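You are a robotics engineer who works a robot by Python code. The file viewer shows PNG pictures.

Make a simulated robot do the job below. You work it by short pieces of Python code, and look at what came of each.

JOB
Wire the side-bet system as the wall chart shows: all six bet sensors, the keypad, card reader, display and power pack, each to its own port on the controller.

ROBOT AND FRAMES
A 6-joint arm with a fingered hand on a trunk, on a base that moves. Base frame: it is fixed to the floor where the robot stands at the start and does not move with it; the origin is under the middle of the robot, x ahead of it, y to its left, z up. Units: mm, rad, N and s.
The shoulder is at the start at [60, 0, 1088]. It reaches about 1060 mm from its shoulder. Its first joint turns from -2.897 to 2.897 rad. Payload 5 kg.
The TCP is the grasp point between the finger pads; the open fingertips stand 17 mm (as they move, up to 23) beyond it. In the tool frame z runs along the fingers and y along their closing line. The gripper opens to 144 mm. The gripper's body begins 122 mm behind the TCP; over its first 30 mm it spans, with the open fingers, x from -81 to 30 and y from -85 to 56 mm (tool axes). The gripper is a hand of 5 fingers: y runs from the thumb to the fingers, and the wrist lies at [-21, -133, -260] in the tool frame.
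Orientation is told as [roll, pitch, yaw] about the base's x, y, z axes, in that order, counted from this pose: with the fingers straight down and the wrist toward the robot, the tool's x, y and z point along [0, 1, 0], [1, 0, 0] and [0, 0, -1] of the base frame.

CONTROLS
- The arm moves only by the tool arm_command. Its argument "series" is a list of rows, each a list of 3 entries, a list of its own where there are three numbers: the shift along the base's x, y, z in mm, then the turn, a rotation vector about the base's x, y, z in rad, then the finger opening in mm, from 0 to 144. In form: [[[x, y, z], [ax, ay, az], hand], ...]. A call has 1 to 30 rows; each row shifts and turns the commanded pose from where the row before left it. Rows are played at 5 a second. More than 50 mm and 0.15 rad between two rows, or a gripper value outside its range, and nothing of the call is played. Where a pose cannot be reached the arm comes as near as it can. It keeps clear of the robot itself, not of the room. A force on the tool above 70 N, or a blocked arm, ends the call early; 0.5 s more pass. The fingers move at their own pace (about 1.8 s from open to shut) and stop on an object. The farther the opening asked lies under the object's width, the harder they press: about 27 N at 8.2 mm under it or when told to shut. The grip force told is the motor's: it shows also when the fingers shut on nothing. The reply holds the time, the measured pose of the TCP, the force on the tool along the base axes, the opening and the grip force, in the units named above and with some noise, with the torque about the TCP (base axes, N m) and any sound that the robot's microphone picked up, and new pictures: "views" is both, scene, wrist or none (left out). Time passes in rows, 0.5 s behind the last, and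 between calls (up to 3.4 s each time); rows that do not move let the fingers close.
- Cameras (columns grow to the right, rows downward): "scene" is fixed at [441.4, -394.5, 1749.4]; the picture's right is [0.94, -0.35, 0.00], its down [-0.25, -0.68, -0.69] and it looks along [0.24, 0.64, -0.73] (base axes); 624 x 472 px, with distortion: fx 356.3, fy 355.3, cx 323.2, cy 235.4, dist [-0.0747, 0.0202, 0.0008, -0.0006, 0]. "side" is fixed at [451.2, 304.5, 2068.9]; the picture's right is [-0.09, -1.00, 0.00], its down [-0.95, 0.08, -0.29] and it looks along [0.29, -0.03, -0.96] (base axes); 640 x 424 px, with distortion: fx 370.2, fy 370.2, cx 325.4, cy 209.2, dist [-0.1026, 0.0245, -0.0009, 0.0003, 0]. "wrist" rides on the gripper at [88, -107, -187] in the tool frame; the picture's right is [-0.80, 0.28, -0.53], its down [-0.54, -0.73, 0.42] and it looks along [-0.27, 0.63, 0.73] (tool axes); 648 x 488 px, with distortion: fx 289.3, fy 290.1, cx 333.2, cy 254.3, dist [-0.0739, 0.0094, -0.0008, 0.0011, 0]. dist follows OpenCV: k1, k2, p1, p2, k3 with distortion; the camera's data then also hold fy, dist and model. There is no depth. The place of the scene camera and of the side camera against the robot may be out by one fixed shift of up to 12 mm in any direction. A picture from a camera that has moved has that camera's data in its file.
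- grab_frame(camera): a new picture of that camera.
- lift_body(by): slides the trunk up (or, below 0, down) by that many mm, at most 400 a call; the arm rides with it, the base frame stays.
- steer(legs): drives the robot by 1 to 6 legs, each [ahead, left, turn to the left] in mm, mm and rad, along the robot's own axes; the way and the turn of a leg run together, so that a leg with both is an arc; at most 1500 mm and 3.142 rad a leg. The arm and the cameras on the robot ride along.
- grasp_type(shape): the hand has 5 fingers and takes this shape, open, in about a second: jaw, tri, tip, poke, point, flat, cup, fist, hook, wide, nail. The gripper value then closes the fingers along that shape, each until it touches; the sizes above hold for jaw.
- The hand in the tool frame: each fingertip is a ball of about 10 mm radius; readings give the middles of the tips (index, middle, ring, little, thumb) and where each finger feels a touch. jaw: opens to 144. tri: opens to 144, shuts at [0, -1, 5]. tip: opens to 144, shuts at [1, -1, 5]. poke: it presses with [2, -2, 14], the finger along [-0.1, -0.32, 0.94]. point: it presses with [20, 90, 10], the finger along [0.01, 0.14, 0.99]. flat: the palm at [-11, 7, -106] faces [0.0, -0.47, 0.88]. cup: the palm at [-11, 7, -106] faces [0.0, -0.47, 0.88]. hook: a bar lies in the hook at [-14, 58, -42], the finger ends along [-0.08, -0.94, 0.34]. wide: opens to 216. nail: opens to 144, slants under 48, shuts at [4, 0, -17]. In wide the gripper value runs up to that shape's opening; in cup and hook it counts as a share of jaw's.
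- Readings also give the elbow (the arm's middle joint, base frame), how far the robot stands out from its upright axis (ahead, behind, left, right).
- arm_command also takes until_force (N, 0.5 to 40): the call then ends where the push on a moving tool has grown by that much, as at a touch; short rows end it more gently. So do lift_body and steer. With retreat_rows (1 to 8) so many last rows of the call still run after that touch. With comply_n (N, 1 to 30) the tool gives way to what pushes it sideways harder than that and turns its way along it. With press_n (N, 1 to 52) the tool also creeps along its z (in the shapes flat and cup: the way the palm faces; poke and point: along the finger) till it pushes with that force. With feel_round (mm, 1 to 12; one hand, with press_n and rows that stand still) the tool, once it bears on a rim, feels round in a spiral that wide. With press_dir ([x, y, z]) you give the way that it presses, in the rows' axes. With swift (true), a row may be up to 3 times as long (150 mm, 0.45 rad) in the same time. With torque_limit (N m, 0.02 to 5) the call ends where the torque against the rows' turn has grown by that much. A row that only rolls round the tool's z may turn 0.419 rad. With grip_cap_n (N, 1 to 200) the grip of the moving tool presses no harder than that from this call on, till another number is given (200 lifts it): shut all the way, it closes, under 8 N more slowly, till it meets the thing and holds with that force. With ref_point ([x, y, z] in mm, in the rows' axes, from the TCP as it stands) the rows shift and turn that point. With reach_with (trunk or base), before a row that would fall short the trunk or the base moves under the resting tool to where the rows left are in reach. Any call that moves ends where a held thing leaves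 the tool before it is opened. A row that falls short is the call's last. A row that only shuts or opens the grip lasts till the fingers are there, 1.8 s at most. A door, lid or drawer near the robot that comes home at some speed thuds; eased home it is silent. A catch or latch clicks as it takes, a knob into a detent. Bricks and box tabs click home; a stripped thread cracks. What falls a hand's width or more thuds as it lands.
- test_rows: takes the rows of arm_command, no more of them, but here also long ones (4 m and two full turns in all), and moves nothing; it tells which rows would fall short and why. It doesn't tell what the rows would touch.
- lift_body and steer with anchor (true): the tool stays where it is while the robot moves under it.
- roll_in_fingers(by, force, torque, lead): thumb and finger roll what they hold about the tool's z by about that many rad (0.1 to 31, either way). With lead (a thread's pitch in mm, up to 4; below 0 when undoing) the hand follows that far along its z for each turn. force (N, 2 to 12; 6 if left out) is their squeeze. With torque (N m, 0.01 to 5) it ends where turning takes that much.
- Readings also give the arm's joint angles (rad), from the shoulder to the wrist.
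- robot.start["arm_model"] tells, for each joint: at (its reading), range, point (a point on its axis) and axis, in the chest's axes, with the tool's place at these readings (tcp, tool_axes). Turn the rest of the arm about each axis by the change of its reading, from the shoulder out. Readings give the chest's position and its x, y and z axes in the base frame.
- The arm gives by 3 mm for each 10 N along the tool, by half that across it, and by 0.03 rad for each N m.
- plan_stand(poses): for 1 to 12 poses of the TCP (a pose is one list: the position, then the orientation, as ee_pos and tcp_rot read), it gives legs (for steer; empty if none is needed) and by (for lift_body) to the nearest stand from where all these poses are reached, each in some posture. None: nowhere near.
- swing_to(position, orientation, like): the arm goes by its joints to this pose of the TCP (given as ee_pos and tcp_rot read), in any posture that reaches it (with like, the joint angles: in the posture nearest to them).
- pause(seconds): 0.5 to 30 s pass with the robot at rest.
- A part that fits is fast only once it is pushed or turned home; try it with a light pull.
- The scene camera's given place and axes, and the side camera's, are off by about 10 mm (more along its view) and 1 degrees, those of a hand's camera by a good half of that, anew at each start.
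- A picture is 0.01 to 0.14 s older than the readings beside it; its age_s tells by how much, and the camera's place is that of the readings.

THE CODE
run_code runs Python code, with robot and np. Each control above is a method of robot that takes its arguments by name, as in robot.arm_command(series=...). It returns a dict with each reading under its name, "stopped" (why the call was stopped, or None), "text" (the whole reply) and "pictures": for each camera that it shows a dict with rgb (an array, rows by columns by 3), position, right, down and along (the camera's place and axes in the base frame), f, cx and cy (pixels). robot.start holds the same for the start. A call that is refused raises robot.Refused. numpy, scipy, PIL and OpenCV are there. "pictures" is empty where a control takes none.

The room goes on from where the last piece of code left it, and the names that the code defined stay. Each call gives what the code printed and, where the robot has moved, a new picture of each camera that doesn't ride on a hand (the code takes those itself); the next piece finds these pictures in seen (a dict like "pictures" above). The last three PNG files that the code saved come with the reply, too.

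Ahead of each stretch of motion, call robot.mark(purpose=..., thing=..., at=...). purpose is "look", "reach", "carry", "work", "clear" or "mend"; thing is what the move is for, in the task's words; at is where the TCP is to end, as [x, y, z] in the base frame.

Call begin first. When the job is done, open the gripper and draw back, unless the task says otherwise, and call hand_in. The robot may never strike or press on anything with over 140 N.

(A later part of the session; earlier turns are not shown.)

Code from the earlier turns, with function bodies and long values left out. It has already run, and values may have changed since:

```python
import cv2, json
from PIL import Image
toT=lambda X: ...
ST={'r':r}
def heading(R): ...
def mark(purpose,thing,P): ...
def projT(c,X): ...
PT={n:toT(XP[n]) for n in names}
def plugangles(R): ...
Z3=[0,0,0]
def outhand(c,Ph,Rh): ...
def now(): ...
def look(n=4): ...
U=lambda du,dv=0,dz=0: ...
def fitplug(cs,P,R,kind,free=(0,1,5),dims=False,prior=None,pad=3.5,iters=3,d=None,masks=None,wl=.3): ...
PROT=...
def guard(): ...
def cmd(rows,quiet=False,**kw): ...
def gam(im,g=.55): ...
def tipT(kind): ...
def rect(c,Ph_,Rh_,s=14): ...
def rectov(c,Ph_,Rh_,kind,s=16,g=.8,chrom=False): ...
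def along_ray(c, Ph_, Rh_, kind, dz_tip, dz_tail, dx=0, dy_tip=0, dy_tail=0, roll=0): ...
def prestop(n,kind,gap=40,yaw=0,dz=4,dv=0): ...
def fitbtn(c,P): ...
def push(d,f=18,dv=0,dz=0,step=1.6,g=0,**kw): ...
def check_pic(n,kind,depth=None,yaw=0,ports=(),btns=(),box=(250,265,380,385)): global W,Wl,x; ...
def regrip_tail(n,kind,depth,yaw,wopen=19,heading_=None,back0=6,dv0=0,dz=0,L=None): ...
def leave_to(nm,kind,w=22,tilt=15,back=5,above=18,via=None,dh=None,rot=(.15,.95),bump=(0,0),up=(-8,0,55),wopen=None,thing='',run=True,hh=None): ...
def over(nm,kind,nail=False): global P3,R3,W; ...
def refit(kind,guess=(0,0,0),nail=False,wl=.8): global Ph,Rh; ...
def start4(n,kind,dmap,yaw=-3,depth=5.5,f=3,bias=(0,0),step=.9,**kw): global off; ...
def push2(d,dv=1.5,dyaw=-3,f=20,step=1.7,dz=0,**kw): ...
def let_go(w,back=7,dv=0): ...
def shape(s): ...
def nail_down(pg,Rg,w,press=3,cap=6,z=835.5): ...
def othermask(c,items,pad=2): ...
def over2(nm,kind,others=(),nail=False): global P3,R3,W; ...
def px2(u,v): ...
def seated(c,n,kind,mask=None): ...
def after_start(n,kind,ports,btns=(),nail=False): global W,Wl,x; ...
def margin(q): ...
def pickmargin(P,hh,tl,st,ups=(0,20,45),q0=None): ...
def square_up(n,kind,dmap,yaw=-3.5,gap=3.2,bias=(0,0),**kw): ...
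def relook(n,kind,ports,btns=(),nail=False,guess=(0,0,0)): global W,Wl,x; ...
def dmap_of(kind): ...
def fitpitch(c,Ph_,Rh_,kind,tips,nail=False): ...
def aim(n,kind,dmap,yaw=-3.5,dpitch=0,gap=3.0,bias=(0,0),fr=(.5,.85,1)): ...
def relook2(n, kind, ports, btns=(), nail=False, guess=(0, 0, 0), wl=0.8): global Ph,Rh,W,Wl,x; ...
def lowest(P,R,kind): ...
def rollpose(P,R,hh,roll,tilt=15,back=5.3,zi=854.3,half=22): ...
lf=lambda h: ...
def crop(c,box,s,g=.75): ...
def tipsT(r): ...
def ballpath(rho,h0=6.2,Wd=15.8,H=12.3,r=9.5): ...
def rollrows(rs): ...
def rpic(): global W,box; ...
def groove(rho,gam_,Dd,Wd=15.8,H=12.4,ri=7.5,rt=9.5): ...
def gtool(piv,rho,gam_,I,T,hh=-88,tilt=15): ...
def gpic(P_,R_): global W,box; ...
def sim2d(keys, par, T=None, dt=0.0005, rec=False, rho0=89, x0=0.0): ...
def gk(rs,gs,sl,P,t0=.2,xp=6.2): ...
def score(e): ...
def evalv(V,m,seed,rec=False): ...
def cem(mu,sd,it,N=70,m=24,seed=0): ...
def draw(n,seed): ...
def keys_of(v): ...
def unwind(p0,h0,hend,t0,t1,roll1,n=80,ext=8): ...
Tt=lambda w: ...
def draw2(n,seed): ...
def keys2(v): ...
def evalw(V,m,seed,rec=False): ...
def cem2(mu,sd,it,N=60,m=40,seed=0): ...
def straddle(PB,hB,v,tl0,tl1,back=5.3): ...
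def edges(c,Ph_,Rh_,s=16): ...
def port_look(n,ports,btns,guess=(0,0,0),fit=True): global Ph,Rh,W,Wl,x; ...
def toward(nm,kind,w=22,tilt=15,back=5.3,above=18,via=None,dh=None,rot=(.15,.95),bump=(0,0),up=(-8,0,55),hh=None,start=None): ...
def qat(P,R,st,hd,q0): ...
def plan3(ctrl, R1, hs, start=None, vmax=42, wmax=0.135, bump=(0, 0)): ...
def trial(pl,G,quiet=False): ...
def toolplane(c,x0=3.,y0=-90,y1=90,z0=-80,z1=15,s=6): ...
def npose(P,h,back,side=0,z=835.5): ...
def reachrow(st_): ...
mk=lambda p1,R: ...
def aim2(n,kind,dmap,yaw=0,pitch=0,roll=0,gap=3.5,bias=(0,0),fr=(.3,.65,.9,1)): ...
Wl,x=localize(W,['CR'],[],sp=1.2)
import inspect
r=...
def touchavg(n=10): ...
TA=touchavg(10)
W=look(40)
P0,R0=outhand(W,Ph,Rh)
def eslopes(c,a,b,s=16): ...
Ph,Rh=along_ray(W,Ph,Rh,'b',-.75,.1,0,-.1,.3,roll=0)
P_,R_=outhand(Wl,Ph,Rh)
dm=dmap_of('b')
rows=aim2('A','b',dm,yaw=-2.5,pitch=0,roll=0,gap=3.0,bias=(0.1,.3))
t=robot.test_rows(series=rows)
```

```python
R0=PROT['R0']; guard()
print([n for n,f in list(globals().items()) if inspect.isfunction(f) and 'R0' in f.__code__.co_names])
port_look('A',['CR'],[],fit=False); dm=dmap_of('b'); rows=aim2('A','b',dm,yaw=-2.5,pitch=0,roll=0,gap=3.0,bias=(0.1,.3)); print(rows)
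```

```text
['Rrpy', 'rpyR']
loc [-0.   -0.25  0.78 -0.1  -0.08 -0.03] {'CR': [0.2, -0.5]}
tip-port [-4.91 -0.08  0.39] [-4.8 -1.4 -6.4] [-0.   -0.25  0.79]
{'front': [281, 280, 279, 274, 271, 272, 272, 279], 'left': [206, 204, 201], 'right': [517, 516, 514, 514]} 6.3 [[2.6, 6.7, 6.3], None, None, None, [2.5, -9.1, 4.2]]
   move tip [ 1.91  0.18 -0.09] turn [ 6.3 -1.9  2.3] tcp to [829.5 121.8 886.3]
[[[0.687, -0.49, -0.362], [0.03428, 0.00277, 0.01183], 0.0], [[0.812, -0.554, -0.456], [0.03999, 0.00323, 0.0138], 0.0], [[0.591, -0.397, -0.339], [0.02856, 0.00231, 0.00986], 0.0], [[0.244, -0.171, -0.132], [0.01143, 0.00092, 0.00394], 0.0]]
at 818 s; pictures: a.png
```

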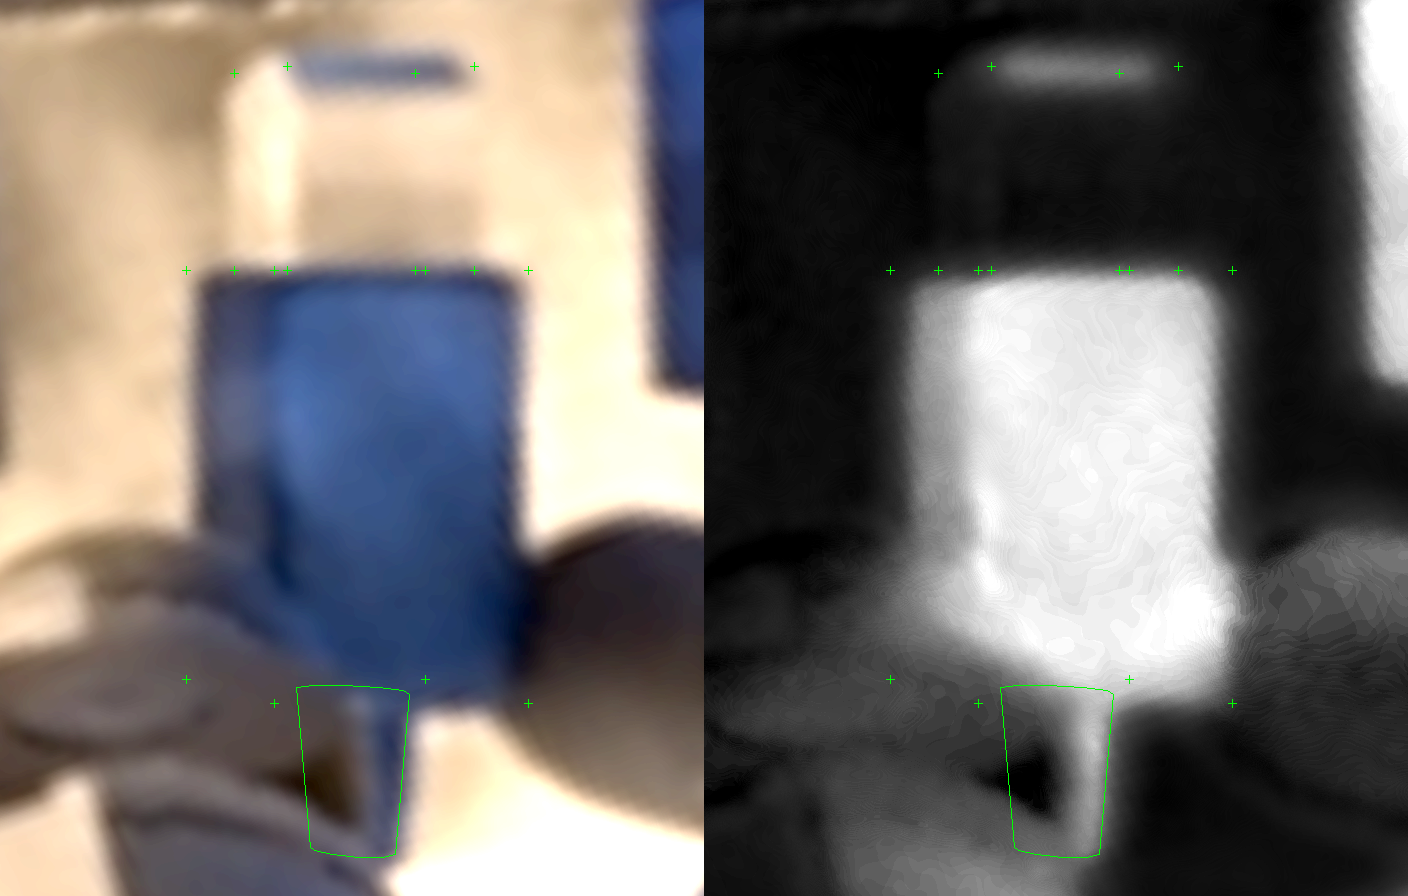

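```python
rows=aim2('A','b',dm,yaw=-3.8,pitch=0,roll=0,gap=3.0,bias=(0.3,.4))
mark('carry','Seat 3 lead to port A',now()[0]+[8,0,0])
r=cmd(rows)
port_look('A',['CR'],[],fit=False); print(eslopes(W,Ph,Rh)); print(r['fingertips'][0],r['fingertips'][4],now()[0].round(1),heading(now()[1]))
def near(c,name='b.png',s=6,g=.6):
    P_,R_=outhand(c,Ph,Rh); m=projT(c,P_); x0=int(m[0]-90); y0=int(m[1]-80)
    Image.fromarray(gam(cv2.resize(np.ascontiguousarray(c['rgb'][y0:y0+140,x0:x0+180]),None,fx=s,fy=s,interpolation=cv2.INTER_CUBIC),g)).save(name)
near(W)
```

```text
move tip [1.91 0.38 0.01] turn [ 6.3 -1.9  1. ] tcp to [829.5 122.9 886.4]
t 818.8 stop None | tcp [829.65 122.72 886.3 ] h -1.36 z-axis [16.19 -0.99] | [0.6, 0.4, -0.4] [0.0, -0.02, -0.01] 10.0 6.7 q [-0.14  0.15  1.93 -1.17  1.27  1.88]
    ['touch: [[1.0, 6.9, 5.7], -, -, -, [0.3, -9.4, 4.8]]', "joints allow a turn about the tool's z of: [2.443, -1.222]"]
loc [-0.1  -0.26  0.55 -0.07 -0.07 -0.05] {'CR': [0.2, -0.3]}
tip-port [-2.63 -0.92  0.13] [-3.9 -0.2 -0.2] [-0.1  -0.26  0.56]
{'front': [292, 293, 291, 285, 279, 274, 274, 282], 'left': [176, 174, 175], 'right': [502, 502, 501, 500]} 6.7 [[1.0, 6.9, 5.7], None, None, None, [0.3, -9.4, 4.8]]
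{'topfront': (np.float64(-3.6), 275), 'leftfront': (np.float64(-2.2), 287), 'left': (np.float64(4.9), 172), 'right': (np.float64(3.4), 501)}
[2.1, 14.8, 5.4] [0.3, -17.0, 4.6] [829.7 122.7 886.3] -1.3580921254957712
at 819 s; pictures: scene, side, a.png, b.png
```

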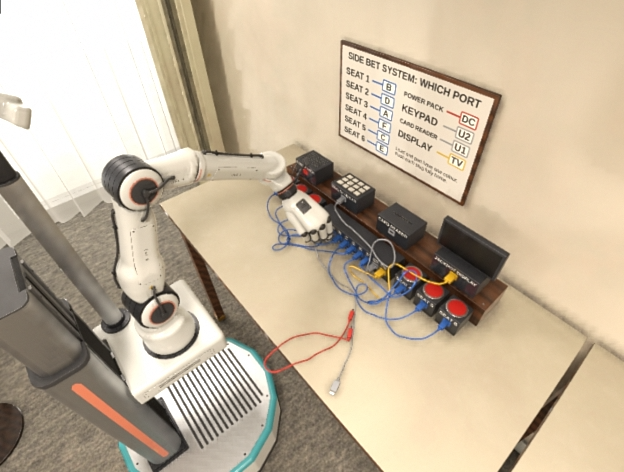

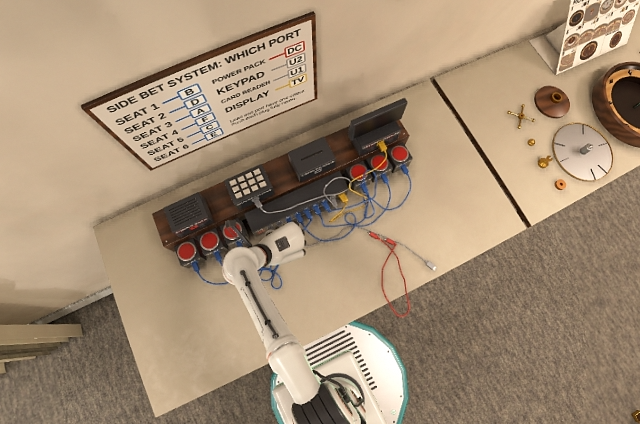

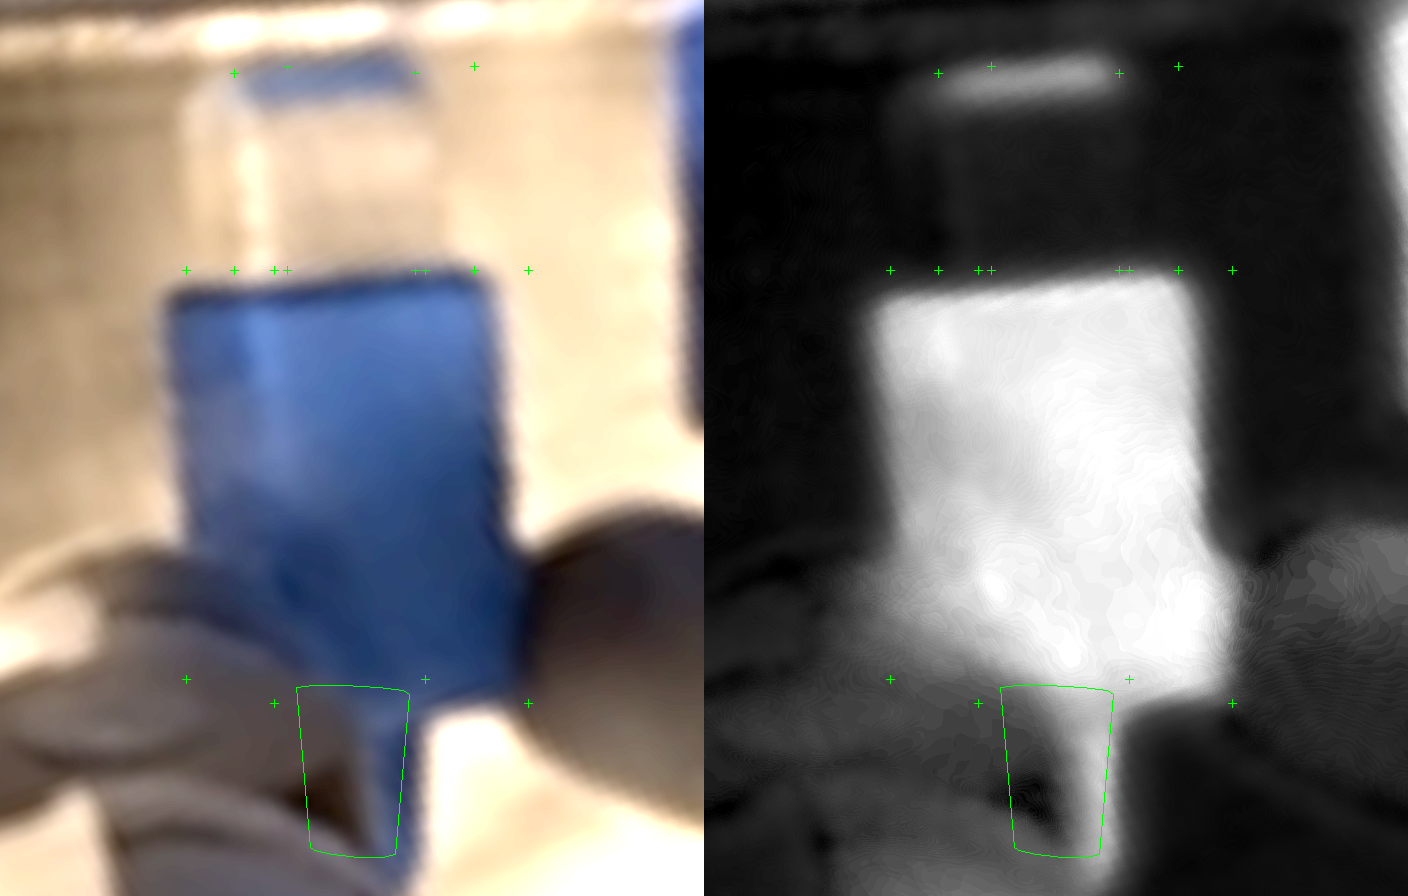

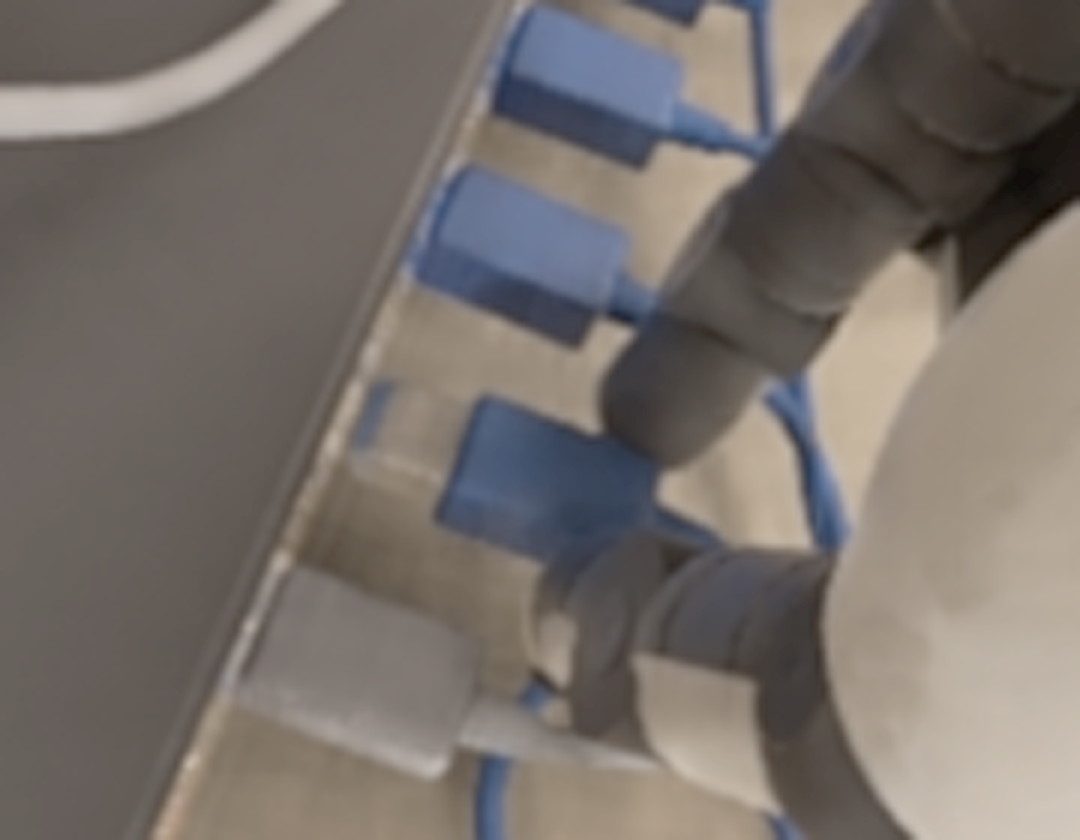

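```python
Ph,Rh=along_ray(W,Ph,Rh,'b',0,0,-.6,2.9,-.8,roll=0)
P_,R_=outhand(Wl,Ph,Rh); print((P_+R_@[25.65,0,0]-PT['A']).round(2),plugangles(R_).round(1)); dm=dmap_of('b')
print(eslopes(W,Ph,Rh)); Image.fromarray(np.hstack([rectov(W,Ph,Rh,'b'),rectov(W,Ph,Rh,'b',chrom=True)])).save('a.png')
mark('work','Seat 3 plug into port A',now()[0]+[9,0,0])
r=start4('A','b',dm,yaw=-.7,depth=6,f=3.3,bias=(.1,.5))
after_start('A','b',['CR']); near(W)
```

```text
[-3.11  2.02  0.12] [ 1.1 -0.2 -0.2]
{'topfront': (np.float64(-0.5), 271), 'leftfront': (np.float64(4.5), 268), 'left': (np.float64(-0.1), 192), 'right': (np.float64(-1.6), 519)}
   tip-port [-3.1  2.   0.1] yaw 1.1 first step [ 0.11 -1.9   0.38]
t 821.4 stop stopped in row 10: the force on the tool changed by as much as was asked; the commanded pose now lies on the row's line, as far along as the tool got | tcp [835.13 122.05 886.52] h -3.14 z-axis [16.17 -1.48] | [-0.6, -0.4, 0.1] [0.03, 0.02, 0.01] 11.5 11.2 q [-0.14  0.17  1.9  -1.16  1.29  1.89]
    ['touch: [[1.1, 7.4, 5.1], -, -, -, [1.0, -10.6, 4.1]]', "joints allow a turn about the tool's z of: [2.269, -1.222]", "stopped in row 10: the force on the tool changed by as much as was asked; the commanded pose now lies on the row's line, as far along as the tool got"]
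   rows 12 force [-0.7 -0.2  0.1] tip-port [2.3 0.5 0.4] [1.0, 13.8, 6.6] [0.3, -17.0, 4.6]
loc [-0.14 -0.25  0.49 -0.06 -0.06 -0.05] {'CR': [0.2, -0.3]}
at 821 s; pictures: scene, side, a.png, c.png, b.png
```

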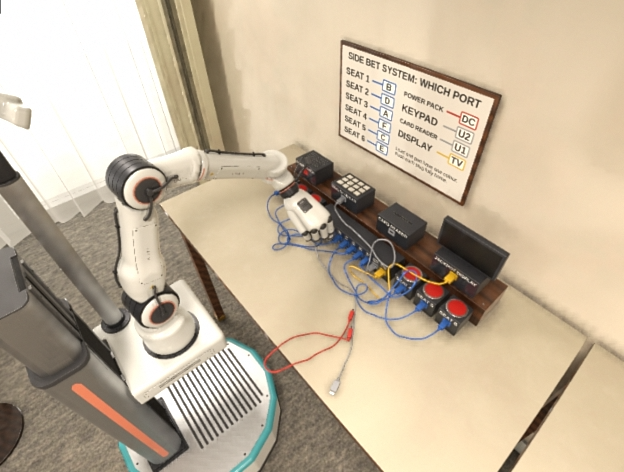

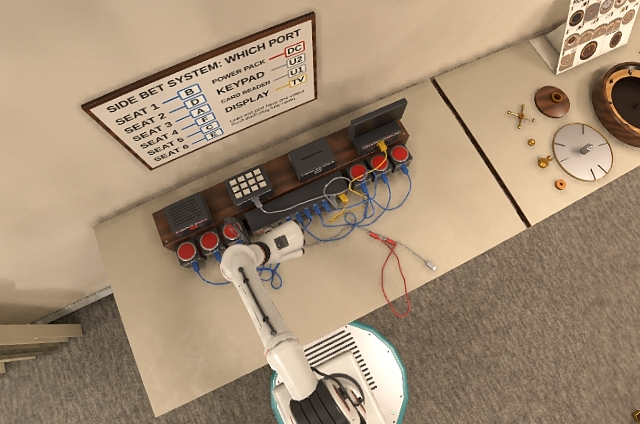

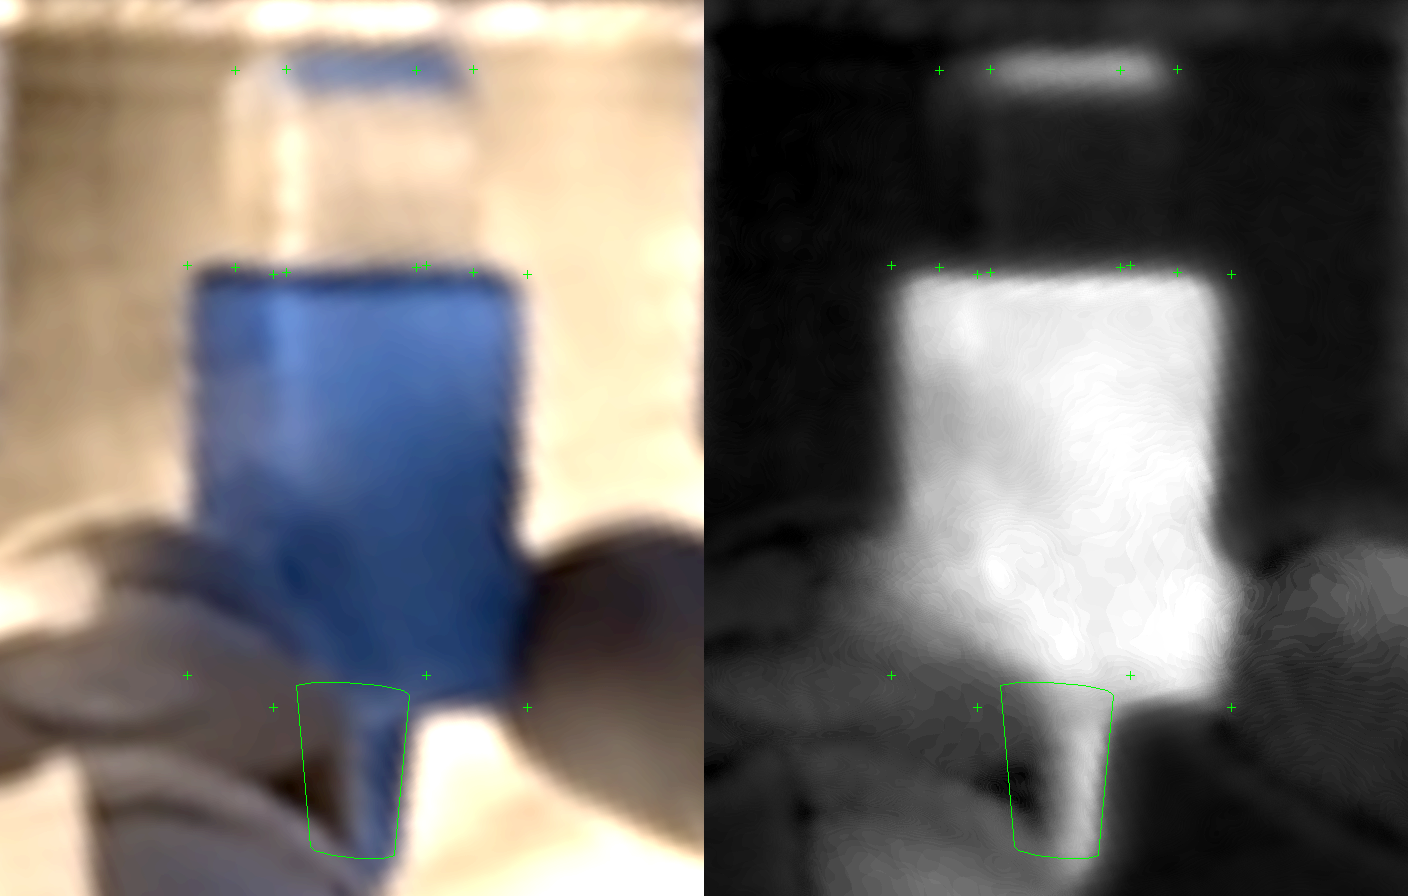

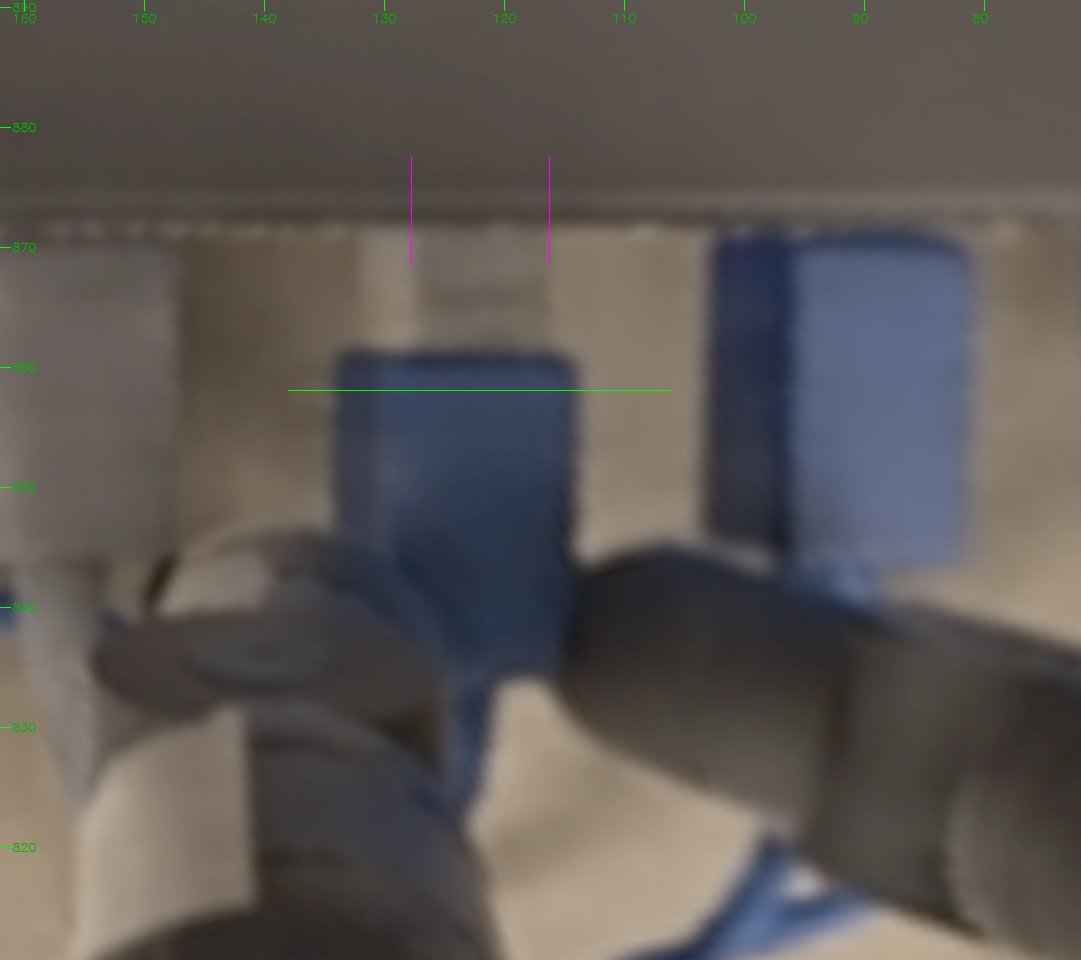

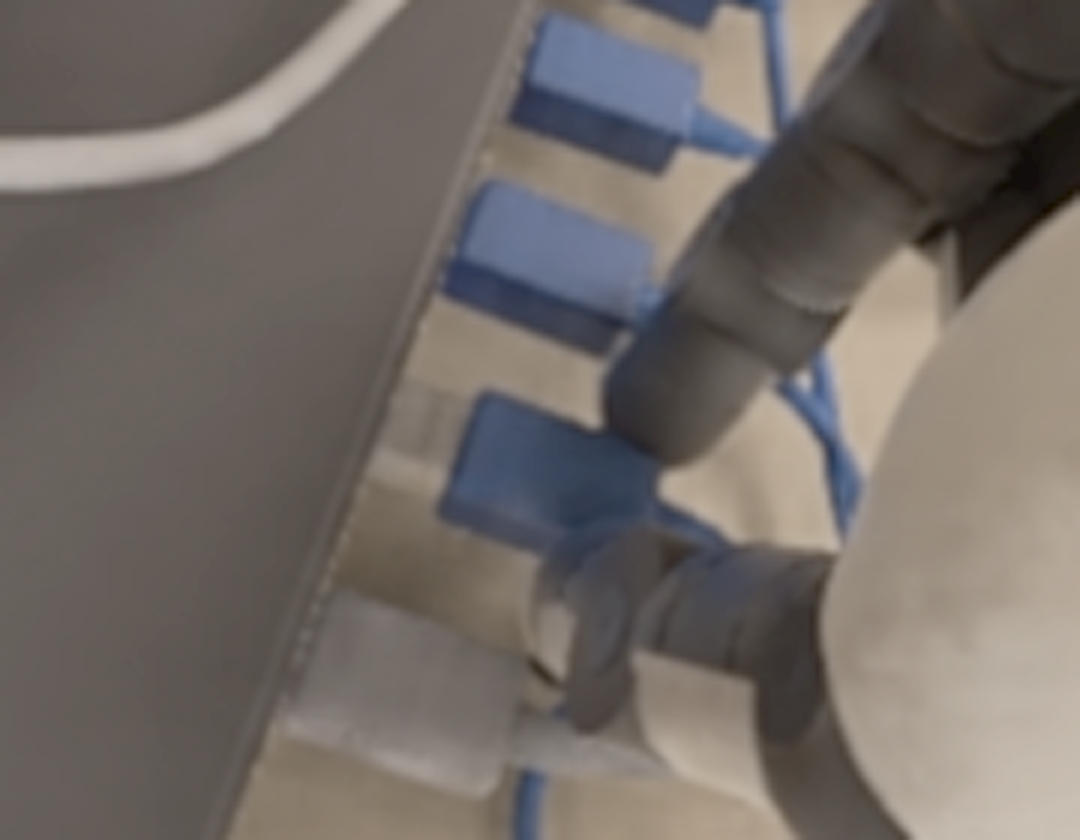

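```python
r=cmd([[U(.9,0,.6),Z3,0],[U(.9,-.1,.6),Z3,0],[U(.9,0,.2),Z3,0],[U(.9,0,0),Z3,0],[U(.9,0,0),Z3,0],[U(.9,0,0),Z3,0]],until_force=8)
print(toT(r['wrist_force']).round(1),r['fingertips'][0],r['fingertips'][4],(tipT('b')+dm-PT['A']).round(1))
after_start('A','b',['CR']); near(W)
```

```text
t 823.4 stop stopped in row 6: the force on the tool changed by as much as was asked; the commanded pose now lies on the row's line, as far along as the tool got | tcp [838.04 121.82 888.05] h -3.14 z-axis [16.11 -1.47] | [-3.0, -1.7, -1.3] [-0.04, 0.0, 0.04] 10.4 15.2 q [-0.14  0.18  1.89 -1.16  1.3   1.87]
    ['touch: [[0.8, 7.7, 6.3], -, -, -, [-0.1, -11.1, 4.1]]', "joints allow a turn about the tool's z of: [2.269, -1.222]", "stopped in row 6: the force on the tool changed by as much as was asked; the commanded pose now lies on the row's line, as far along as the tool got"]
[-3.4 -0.5 -1.3] [0.3, 15.5, 6.3] [-0.9, -16.5, 4.1] [ 4.7 -0.   1.8]
loc [-0.64 -0.18  0.07  0.   -0.05 -0.12] {'CR': [0.4, 0.0]}
at 823 s; pictures: scene, side, c.png, b.png
```

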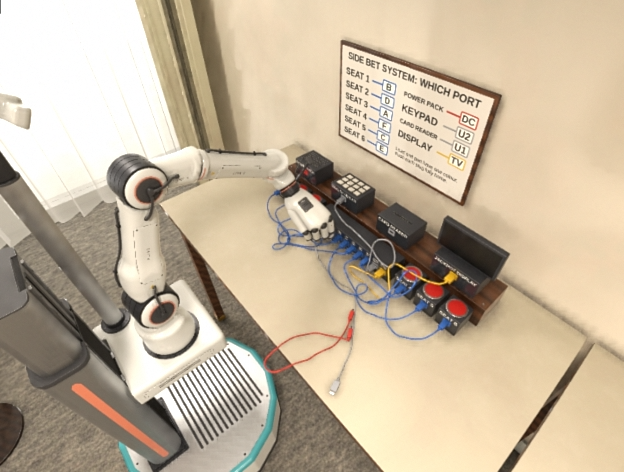

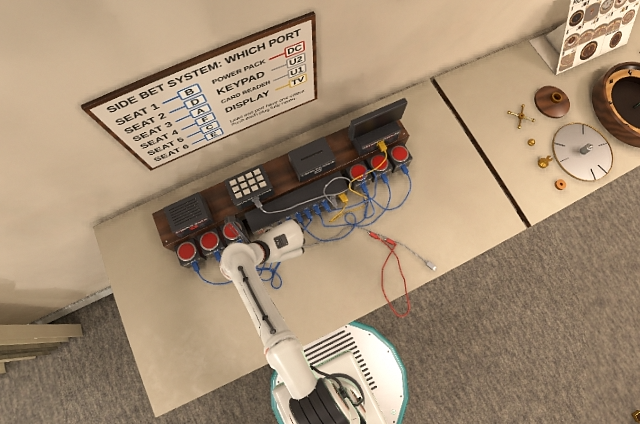

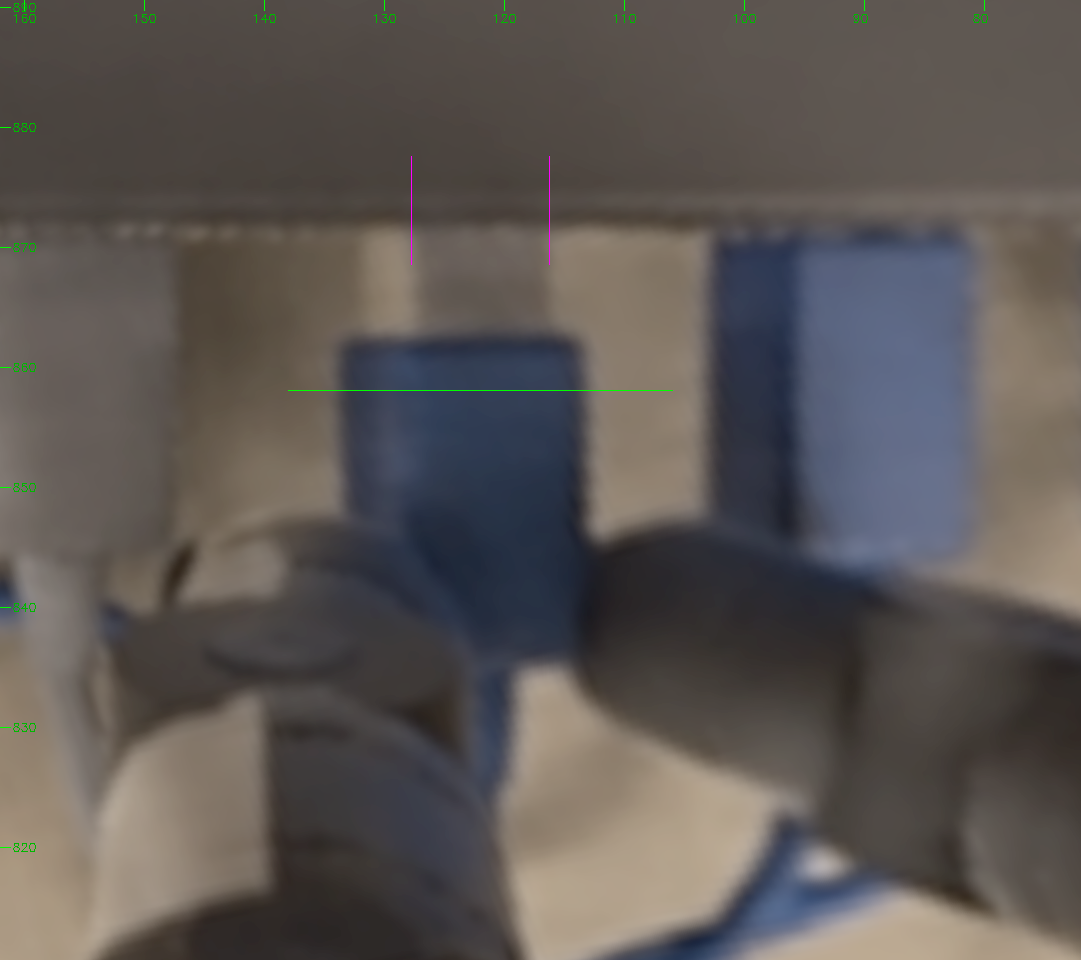

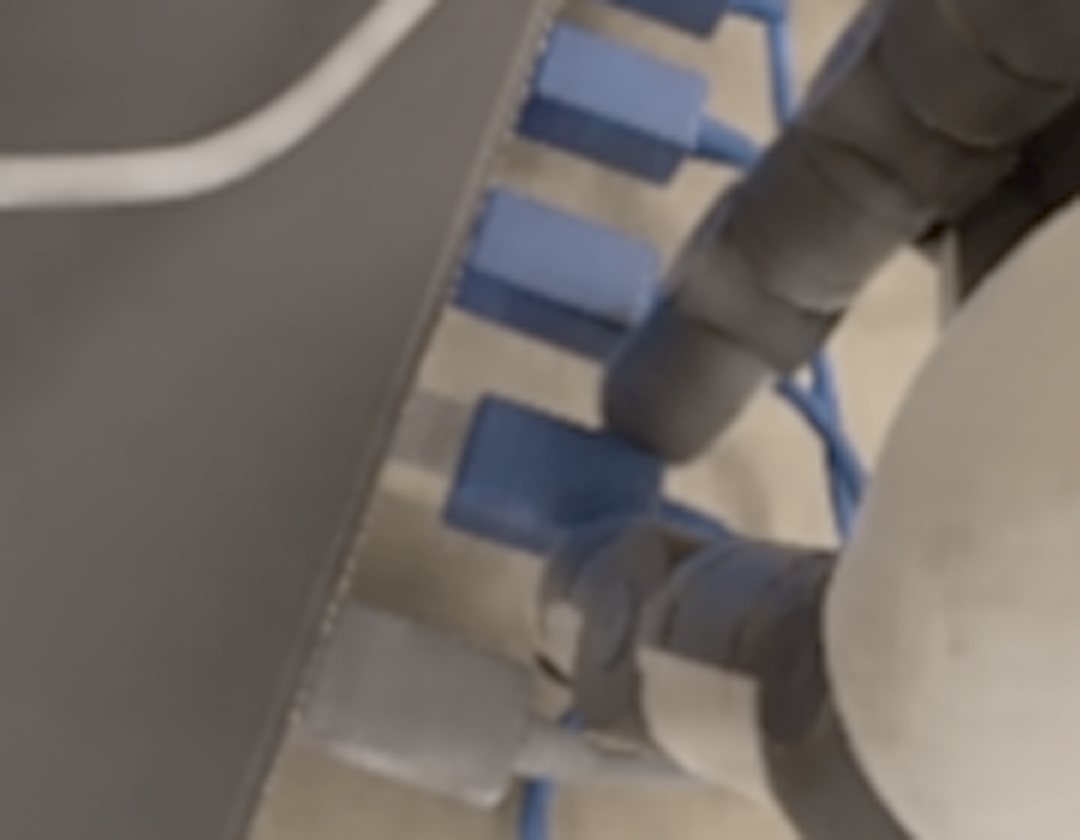

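```python
r=cmd([[U(1.0,-.6,.2),Z3,0],[U(1.2,-.4,.1),Z3,0]]+[[U(1.3,0,0),Z3,0]]*5,until_force=13,grip_cap_n=22)
print(toT(r['wrist_force']).round(1),r['fingertips'][0],r['fingertips'][4],(tipT('b')+dm-PT['A']).round(1),'SNAP' if 'snap' in r['text'] else '')
after_start('A','b',['CR']); near(W)
```

```text
t 825.1 stop stopped in row 6: the force on the tool changed by as much as was asked; the commanded pose now lies on the row's line, as far along as the tool got | tcp [837.55 120.84 888.02] h -3.14 z-axis [16.09 -1.47] | [-5.6, -1.4, 1.4] [0.03, 0.04, 0.1] 10.5 21.5 q [-0.14  0.18  1.88 -1.16  1.3   1.87]
    ['touch: [[1.2, 6.9, 4.8], -, -, -, [0.1, -11.2, 4.0]]', "joints allow a turn about the tool's z of: [2.269, -1.222]", "stopped in row 6: the force on the tool changed by as much as was asked; the commanded pose now lies on the row's line, as far along as the tool got"]
[-5.7  0.7  1.4] [0.4, 13.2, 5.9] [-0.9, -16.5, 4.1] [ 3.7 -0.7  2.2] 
loc [ 0.24 -0.06  0.28 -0.04 -0.01  0.03] {'CR': [-0.1, -0.2]}
at 825 s; pictures: scene, side, c.png, b.png
```

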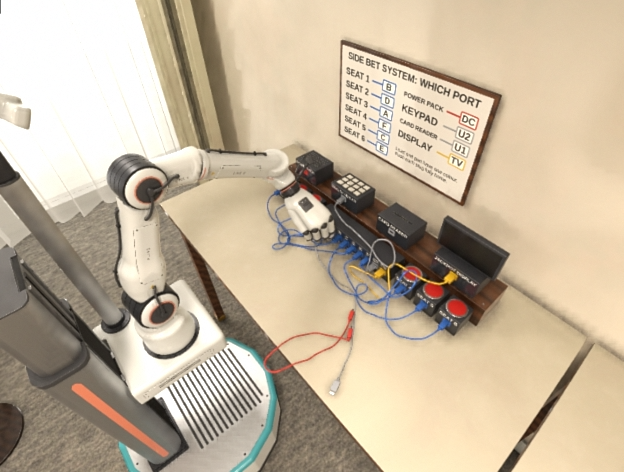

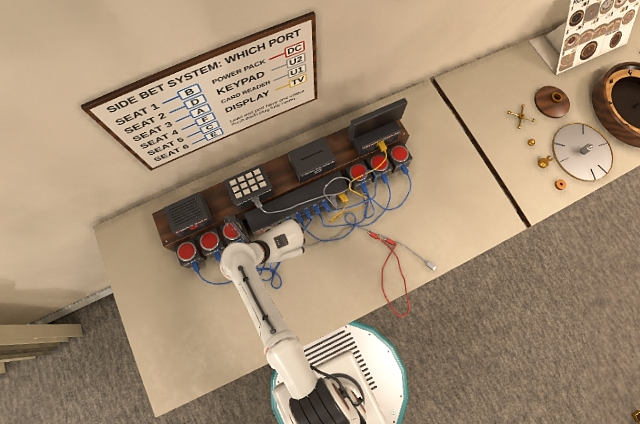

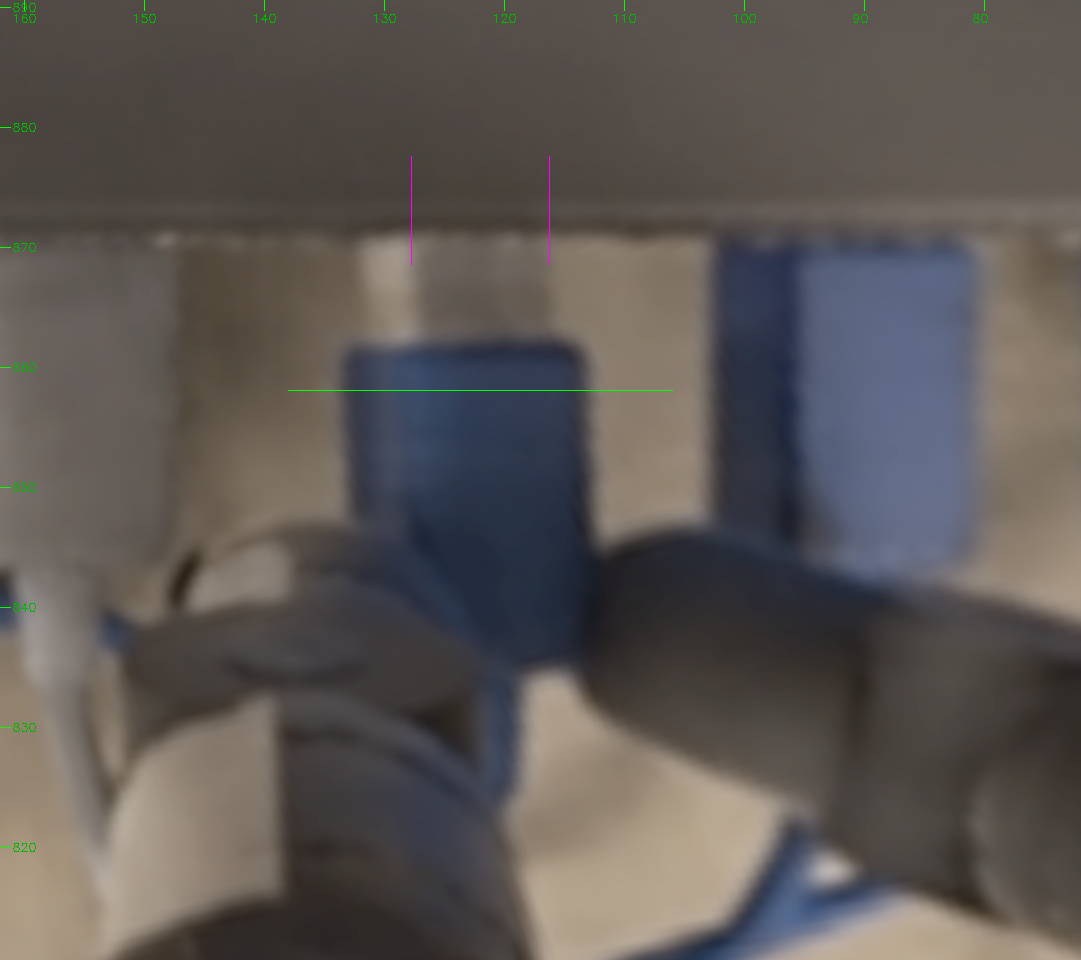

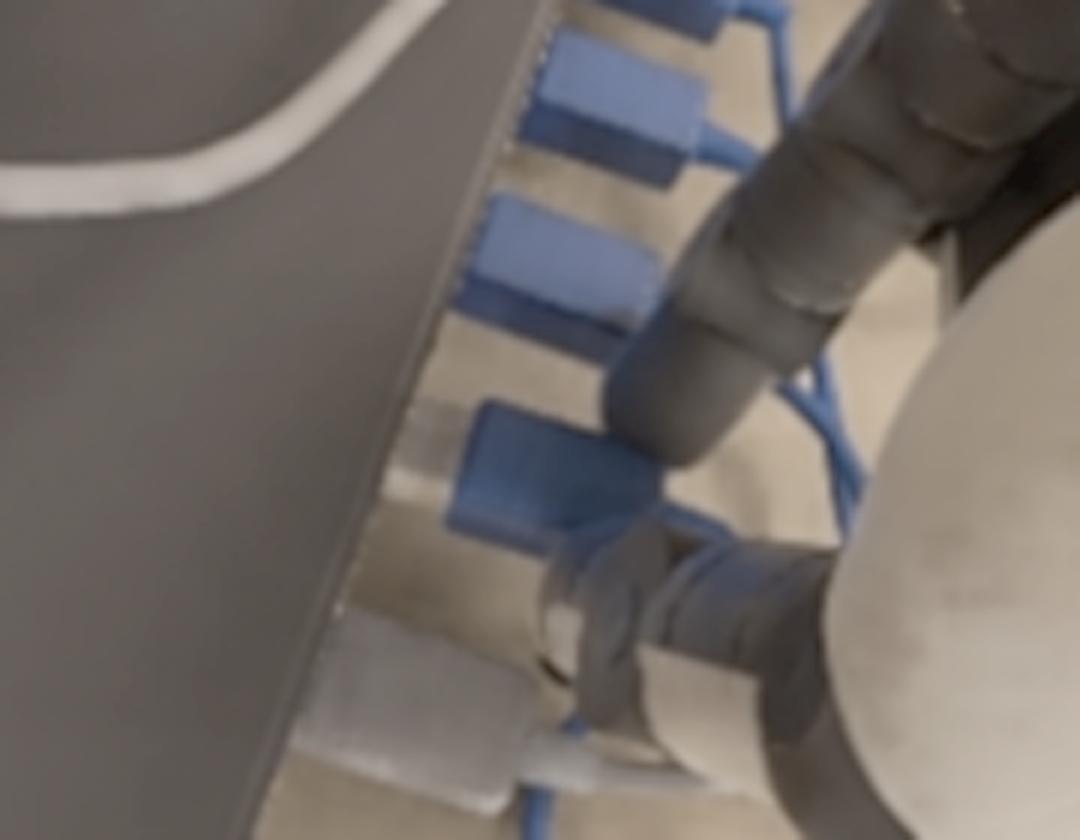

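```python
r=cmd([[U(-.9,0,.5),Z3,0],[U(-.1,.1,1.0),Z3,0]])
print(toT(r['wrist_force']).round(1),toT(r['torque']).round(2))
r=cmd([[U(0.1,.1,.8),Z3,0]]*4+[[Z3,Z3,0]]*3,until_force=2.5)
print(toT(r.get('mean force',r['wrist_force'])).round(1),toT(r['torque']).round(2),r['fingertips'][0],r['fingertips'][4],(tipT('b')+dm-PT['A']).round(1))
after_start('A','b',['CR']); near(W)
```

```text
t 825.8 stop None | tcp [836.56 120.82 889.27] h -3.14 z-axis [16.07 -1.47] | [-2.5, 0.3, -2.7] [-0.05, 0.02, 0.13] 10.6 22.4 q [-0.14  0.17  1.89 -1.16  1.3   1.87]
    ['touch: [[1.0, 6.9, 5.2], -, -, -, [0.5, -10.9, 5.5]]', "joints allow a turn about the tool's z of: [2.269, -1.222]"]
[-2.2  1.2 -2.7] [-0.04  0.04  0.13]
t 827.3 stop None | tcp [837.39 121.25 892.63] h -3.14 z-axis [16.05 -1.48] | [-1.7, -0.3, -3.4] [-0.08, 0.08, 0.06] 10.6 22.2 q [-0.14  0.17  1.88 -1.17  1.31  1.86]
    ['mean force: [-2.4, -0.19, -2.57]', 'touch: [[0.5, 7.1, 5.1], -, -, -, [1.3, -8.8, 3.8]]', "joints allow a turn about the tool's z of: [2.269, -1.222]"]
[-2.3  0.7 -2.6] [-0.05  0.1   0.06] [0.4, 13.2, 5.9] [0.3, -16.9, 3.8] [ 4.6 -0.2  6.1]
loc [-0.25 -0.25  0.4  -0.05 -0.06 -0.07] {'CR': [0.3, -0.2]}
at 827 s; pictures: scene, side, c.png, b.png
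```

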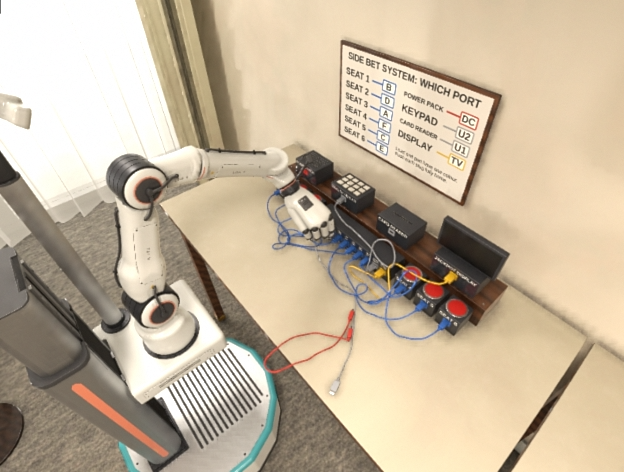

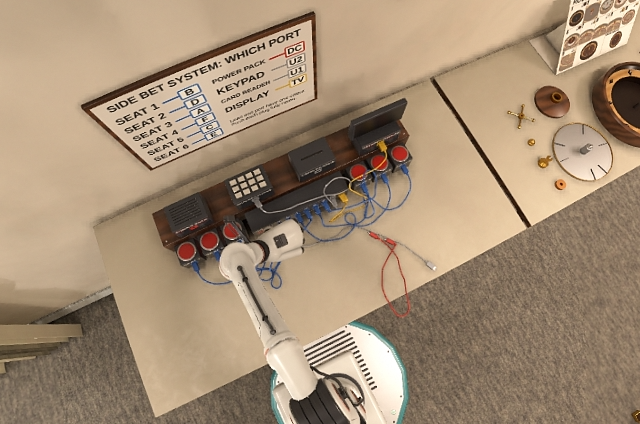

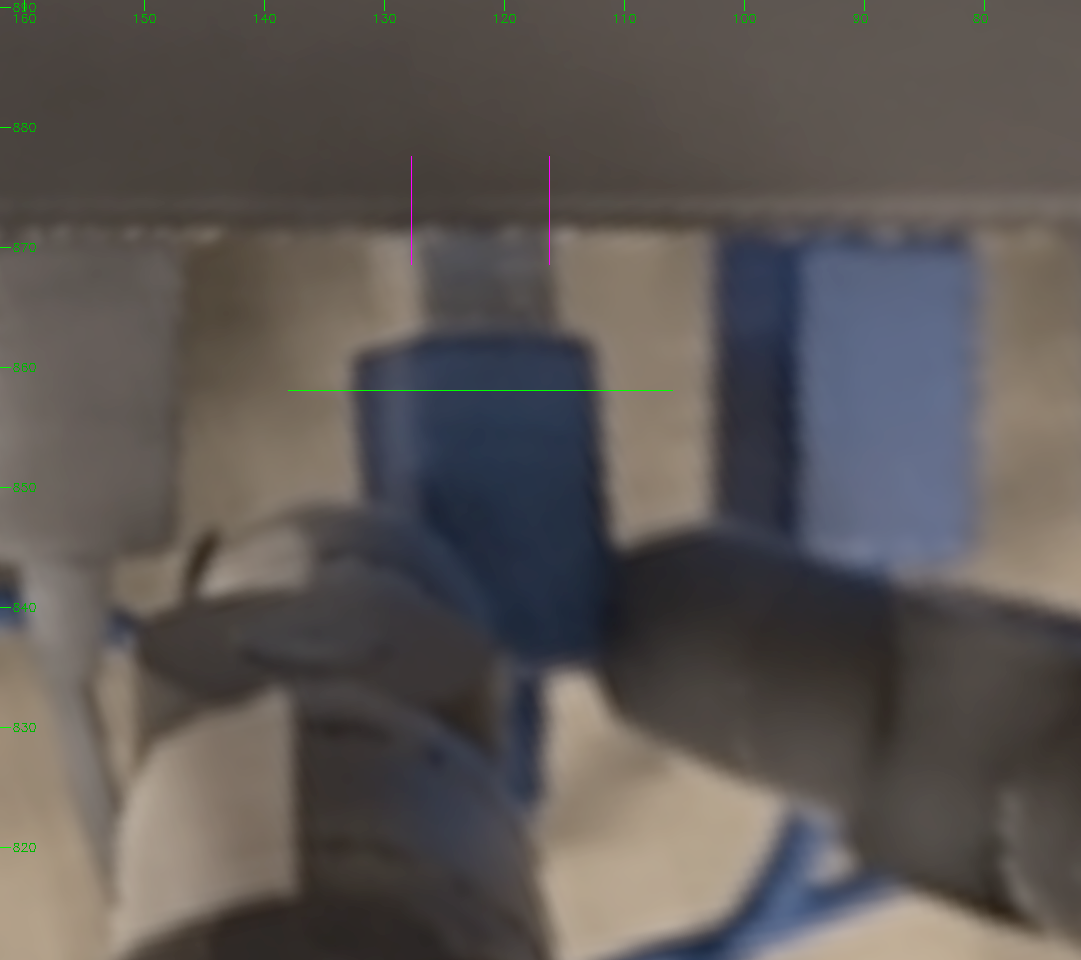

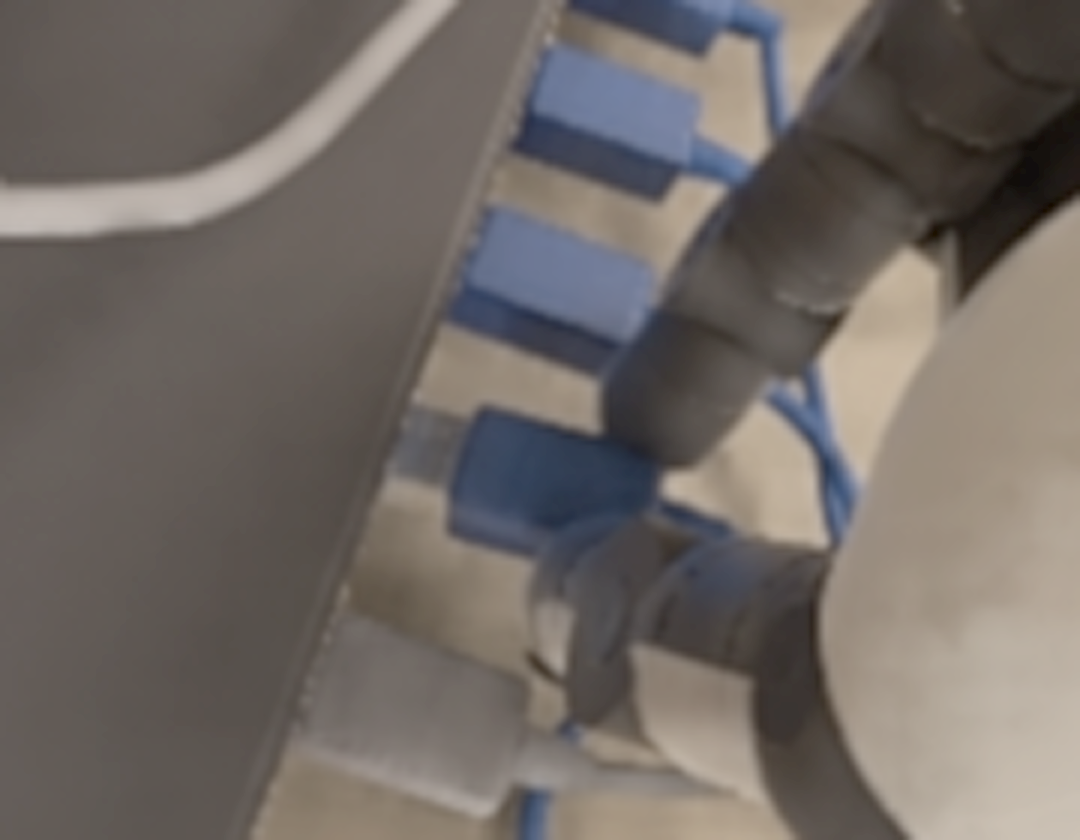

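```python
r=cmd([[U(1.0,0,-.3),Z3,0],[U(1.0,0,-.3),Z3,0]]+[[U(1.1,0,-.1),Z3,0]]*5,until_force=9)
print(toT(r.get('mean force',r['wrist_force'])).round(1),toT(r['torque']).round(2),r['fingertips'][0],r['fingertips'][4],(tipT('b')+dm-PT['A']).round(1),'SNAP' if 'snap' in r['text'] else '')
after_start('A','b',['CR']); near(W)
```

```text
t 829.0 stop stopped in row 6: the force on the tool changed by as much as was asked; the commanded pose now lies on the row's line, as far along as the tool got | tcp [839.08 121.27 892.22] h -3.13 z-axis [16.04 -1.49] | [-4.6, -1.1, -1.3] [-0.1, 0.07, 0.04] 10.9 21.6 q [-0.14  0.18  1.88 -1.17  1.31  1.87]
    ['touch: [[1.3, 6.7, 4.6], -, -, -, [1.1, -8.2, 4.3]]', "joints allow a turn about the tool's z of: [2.269, -1.222]", "stopped in row 6: the force on the tool changed by as much as was asked; the commanded pose now lies on the row's line, as far along as the tool got"]
[-4.7  0.6 -1.3] [-0.07  0.1   0.04] [0.4, 13.2, 5.9] [0.3, -16.9, 3.8] [ 5.5 -0.3  6.1] 
loc [-0.47 -0.33  0.47 -0.06 -0.08 -0.12] {'CR': [0.5, -0.2]}
at 829 s; pictures: scene, side, c.png, b.png
```

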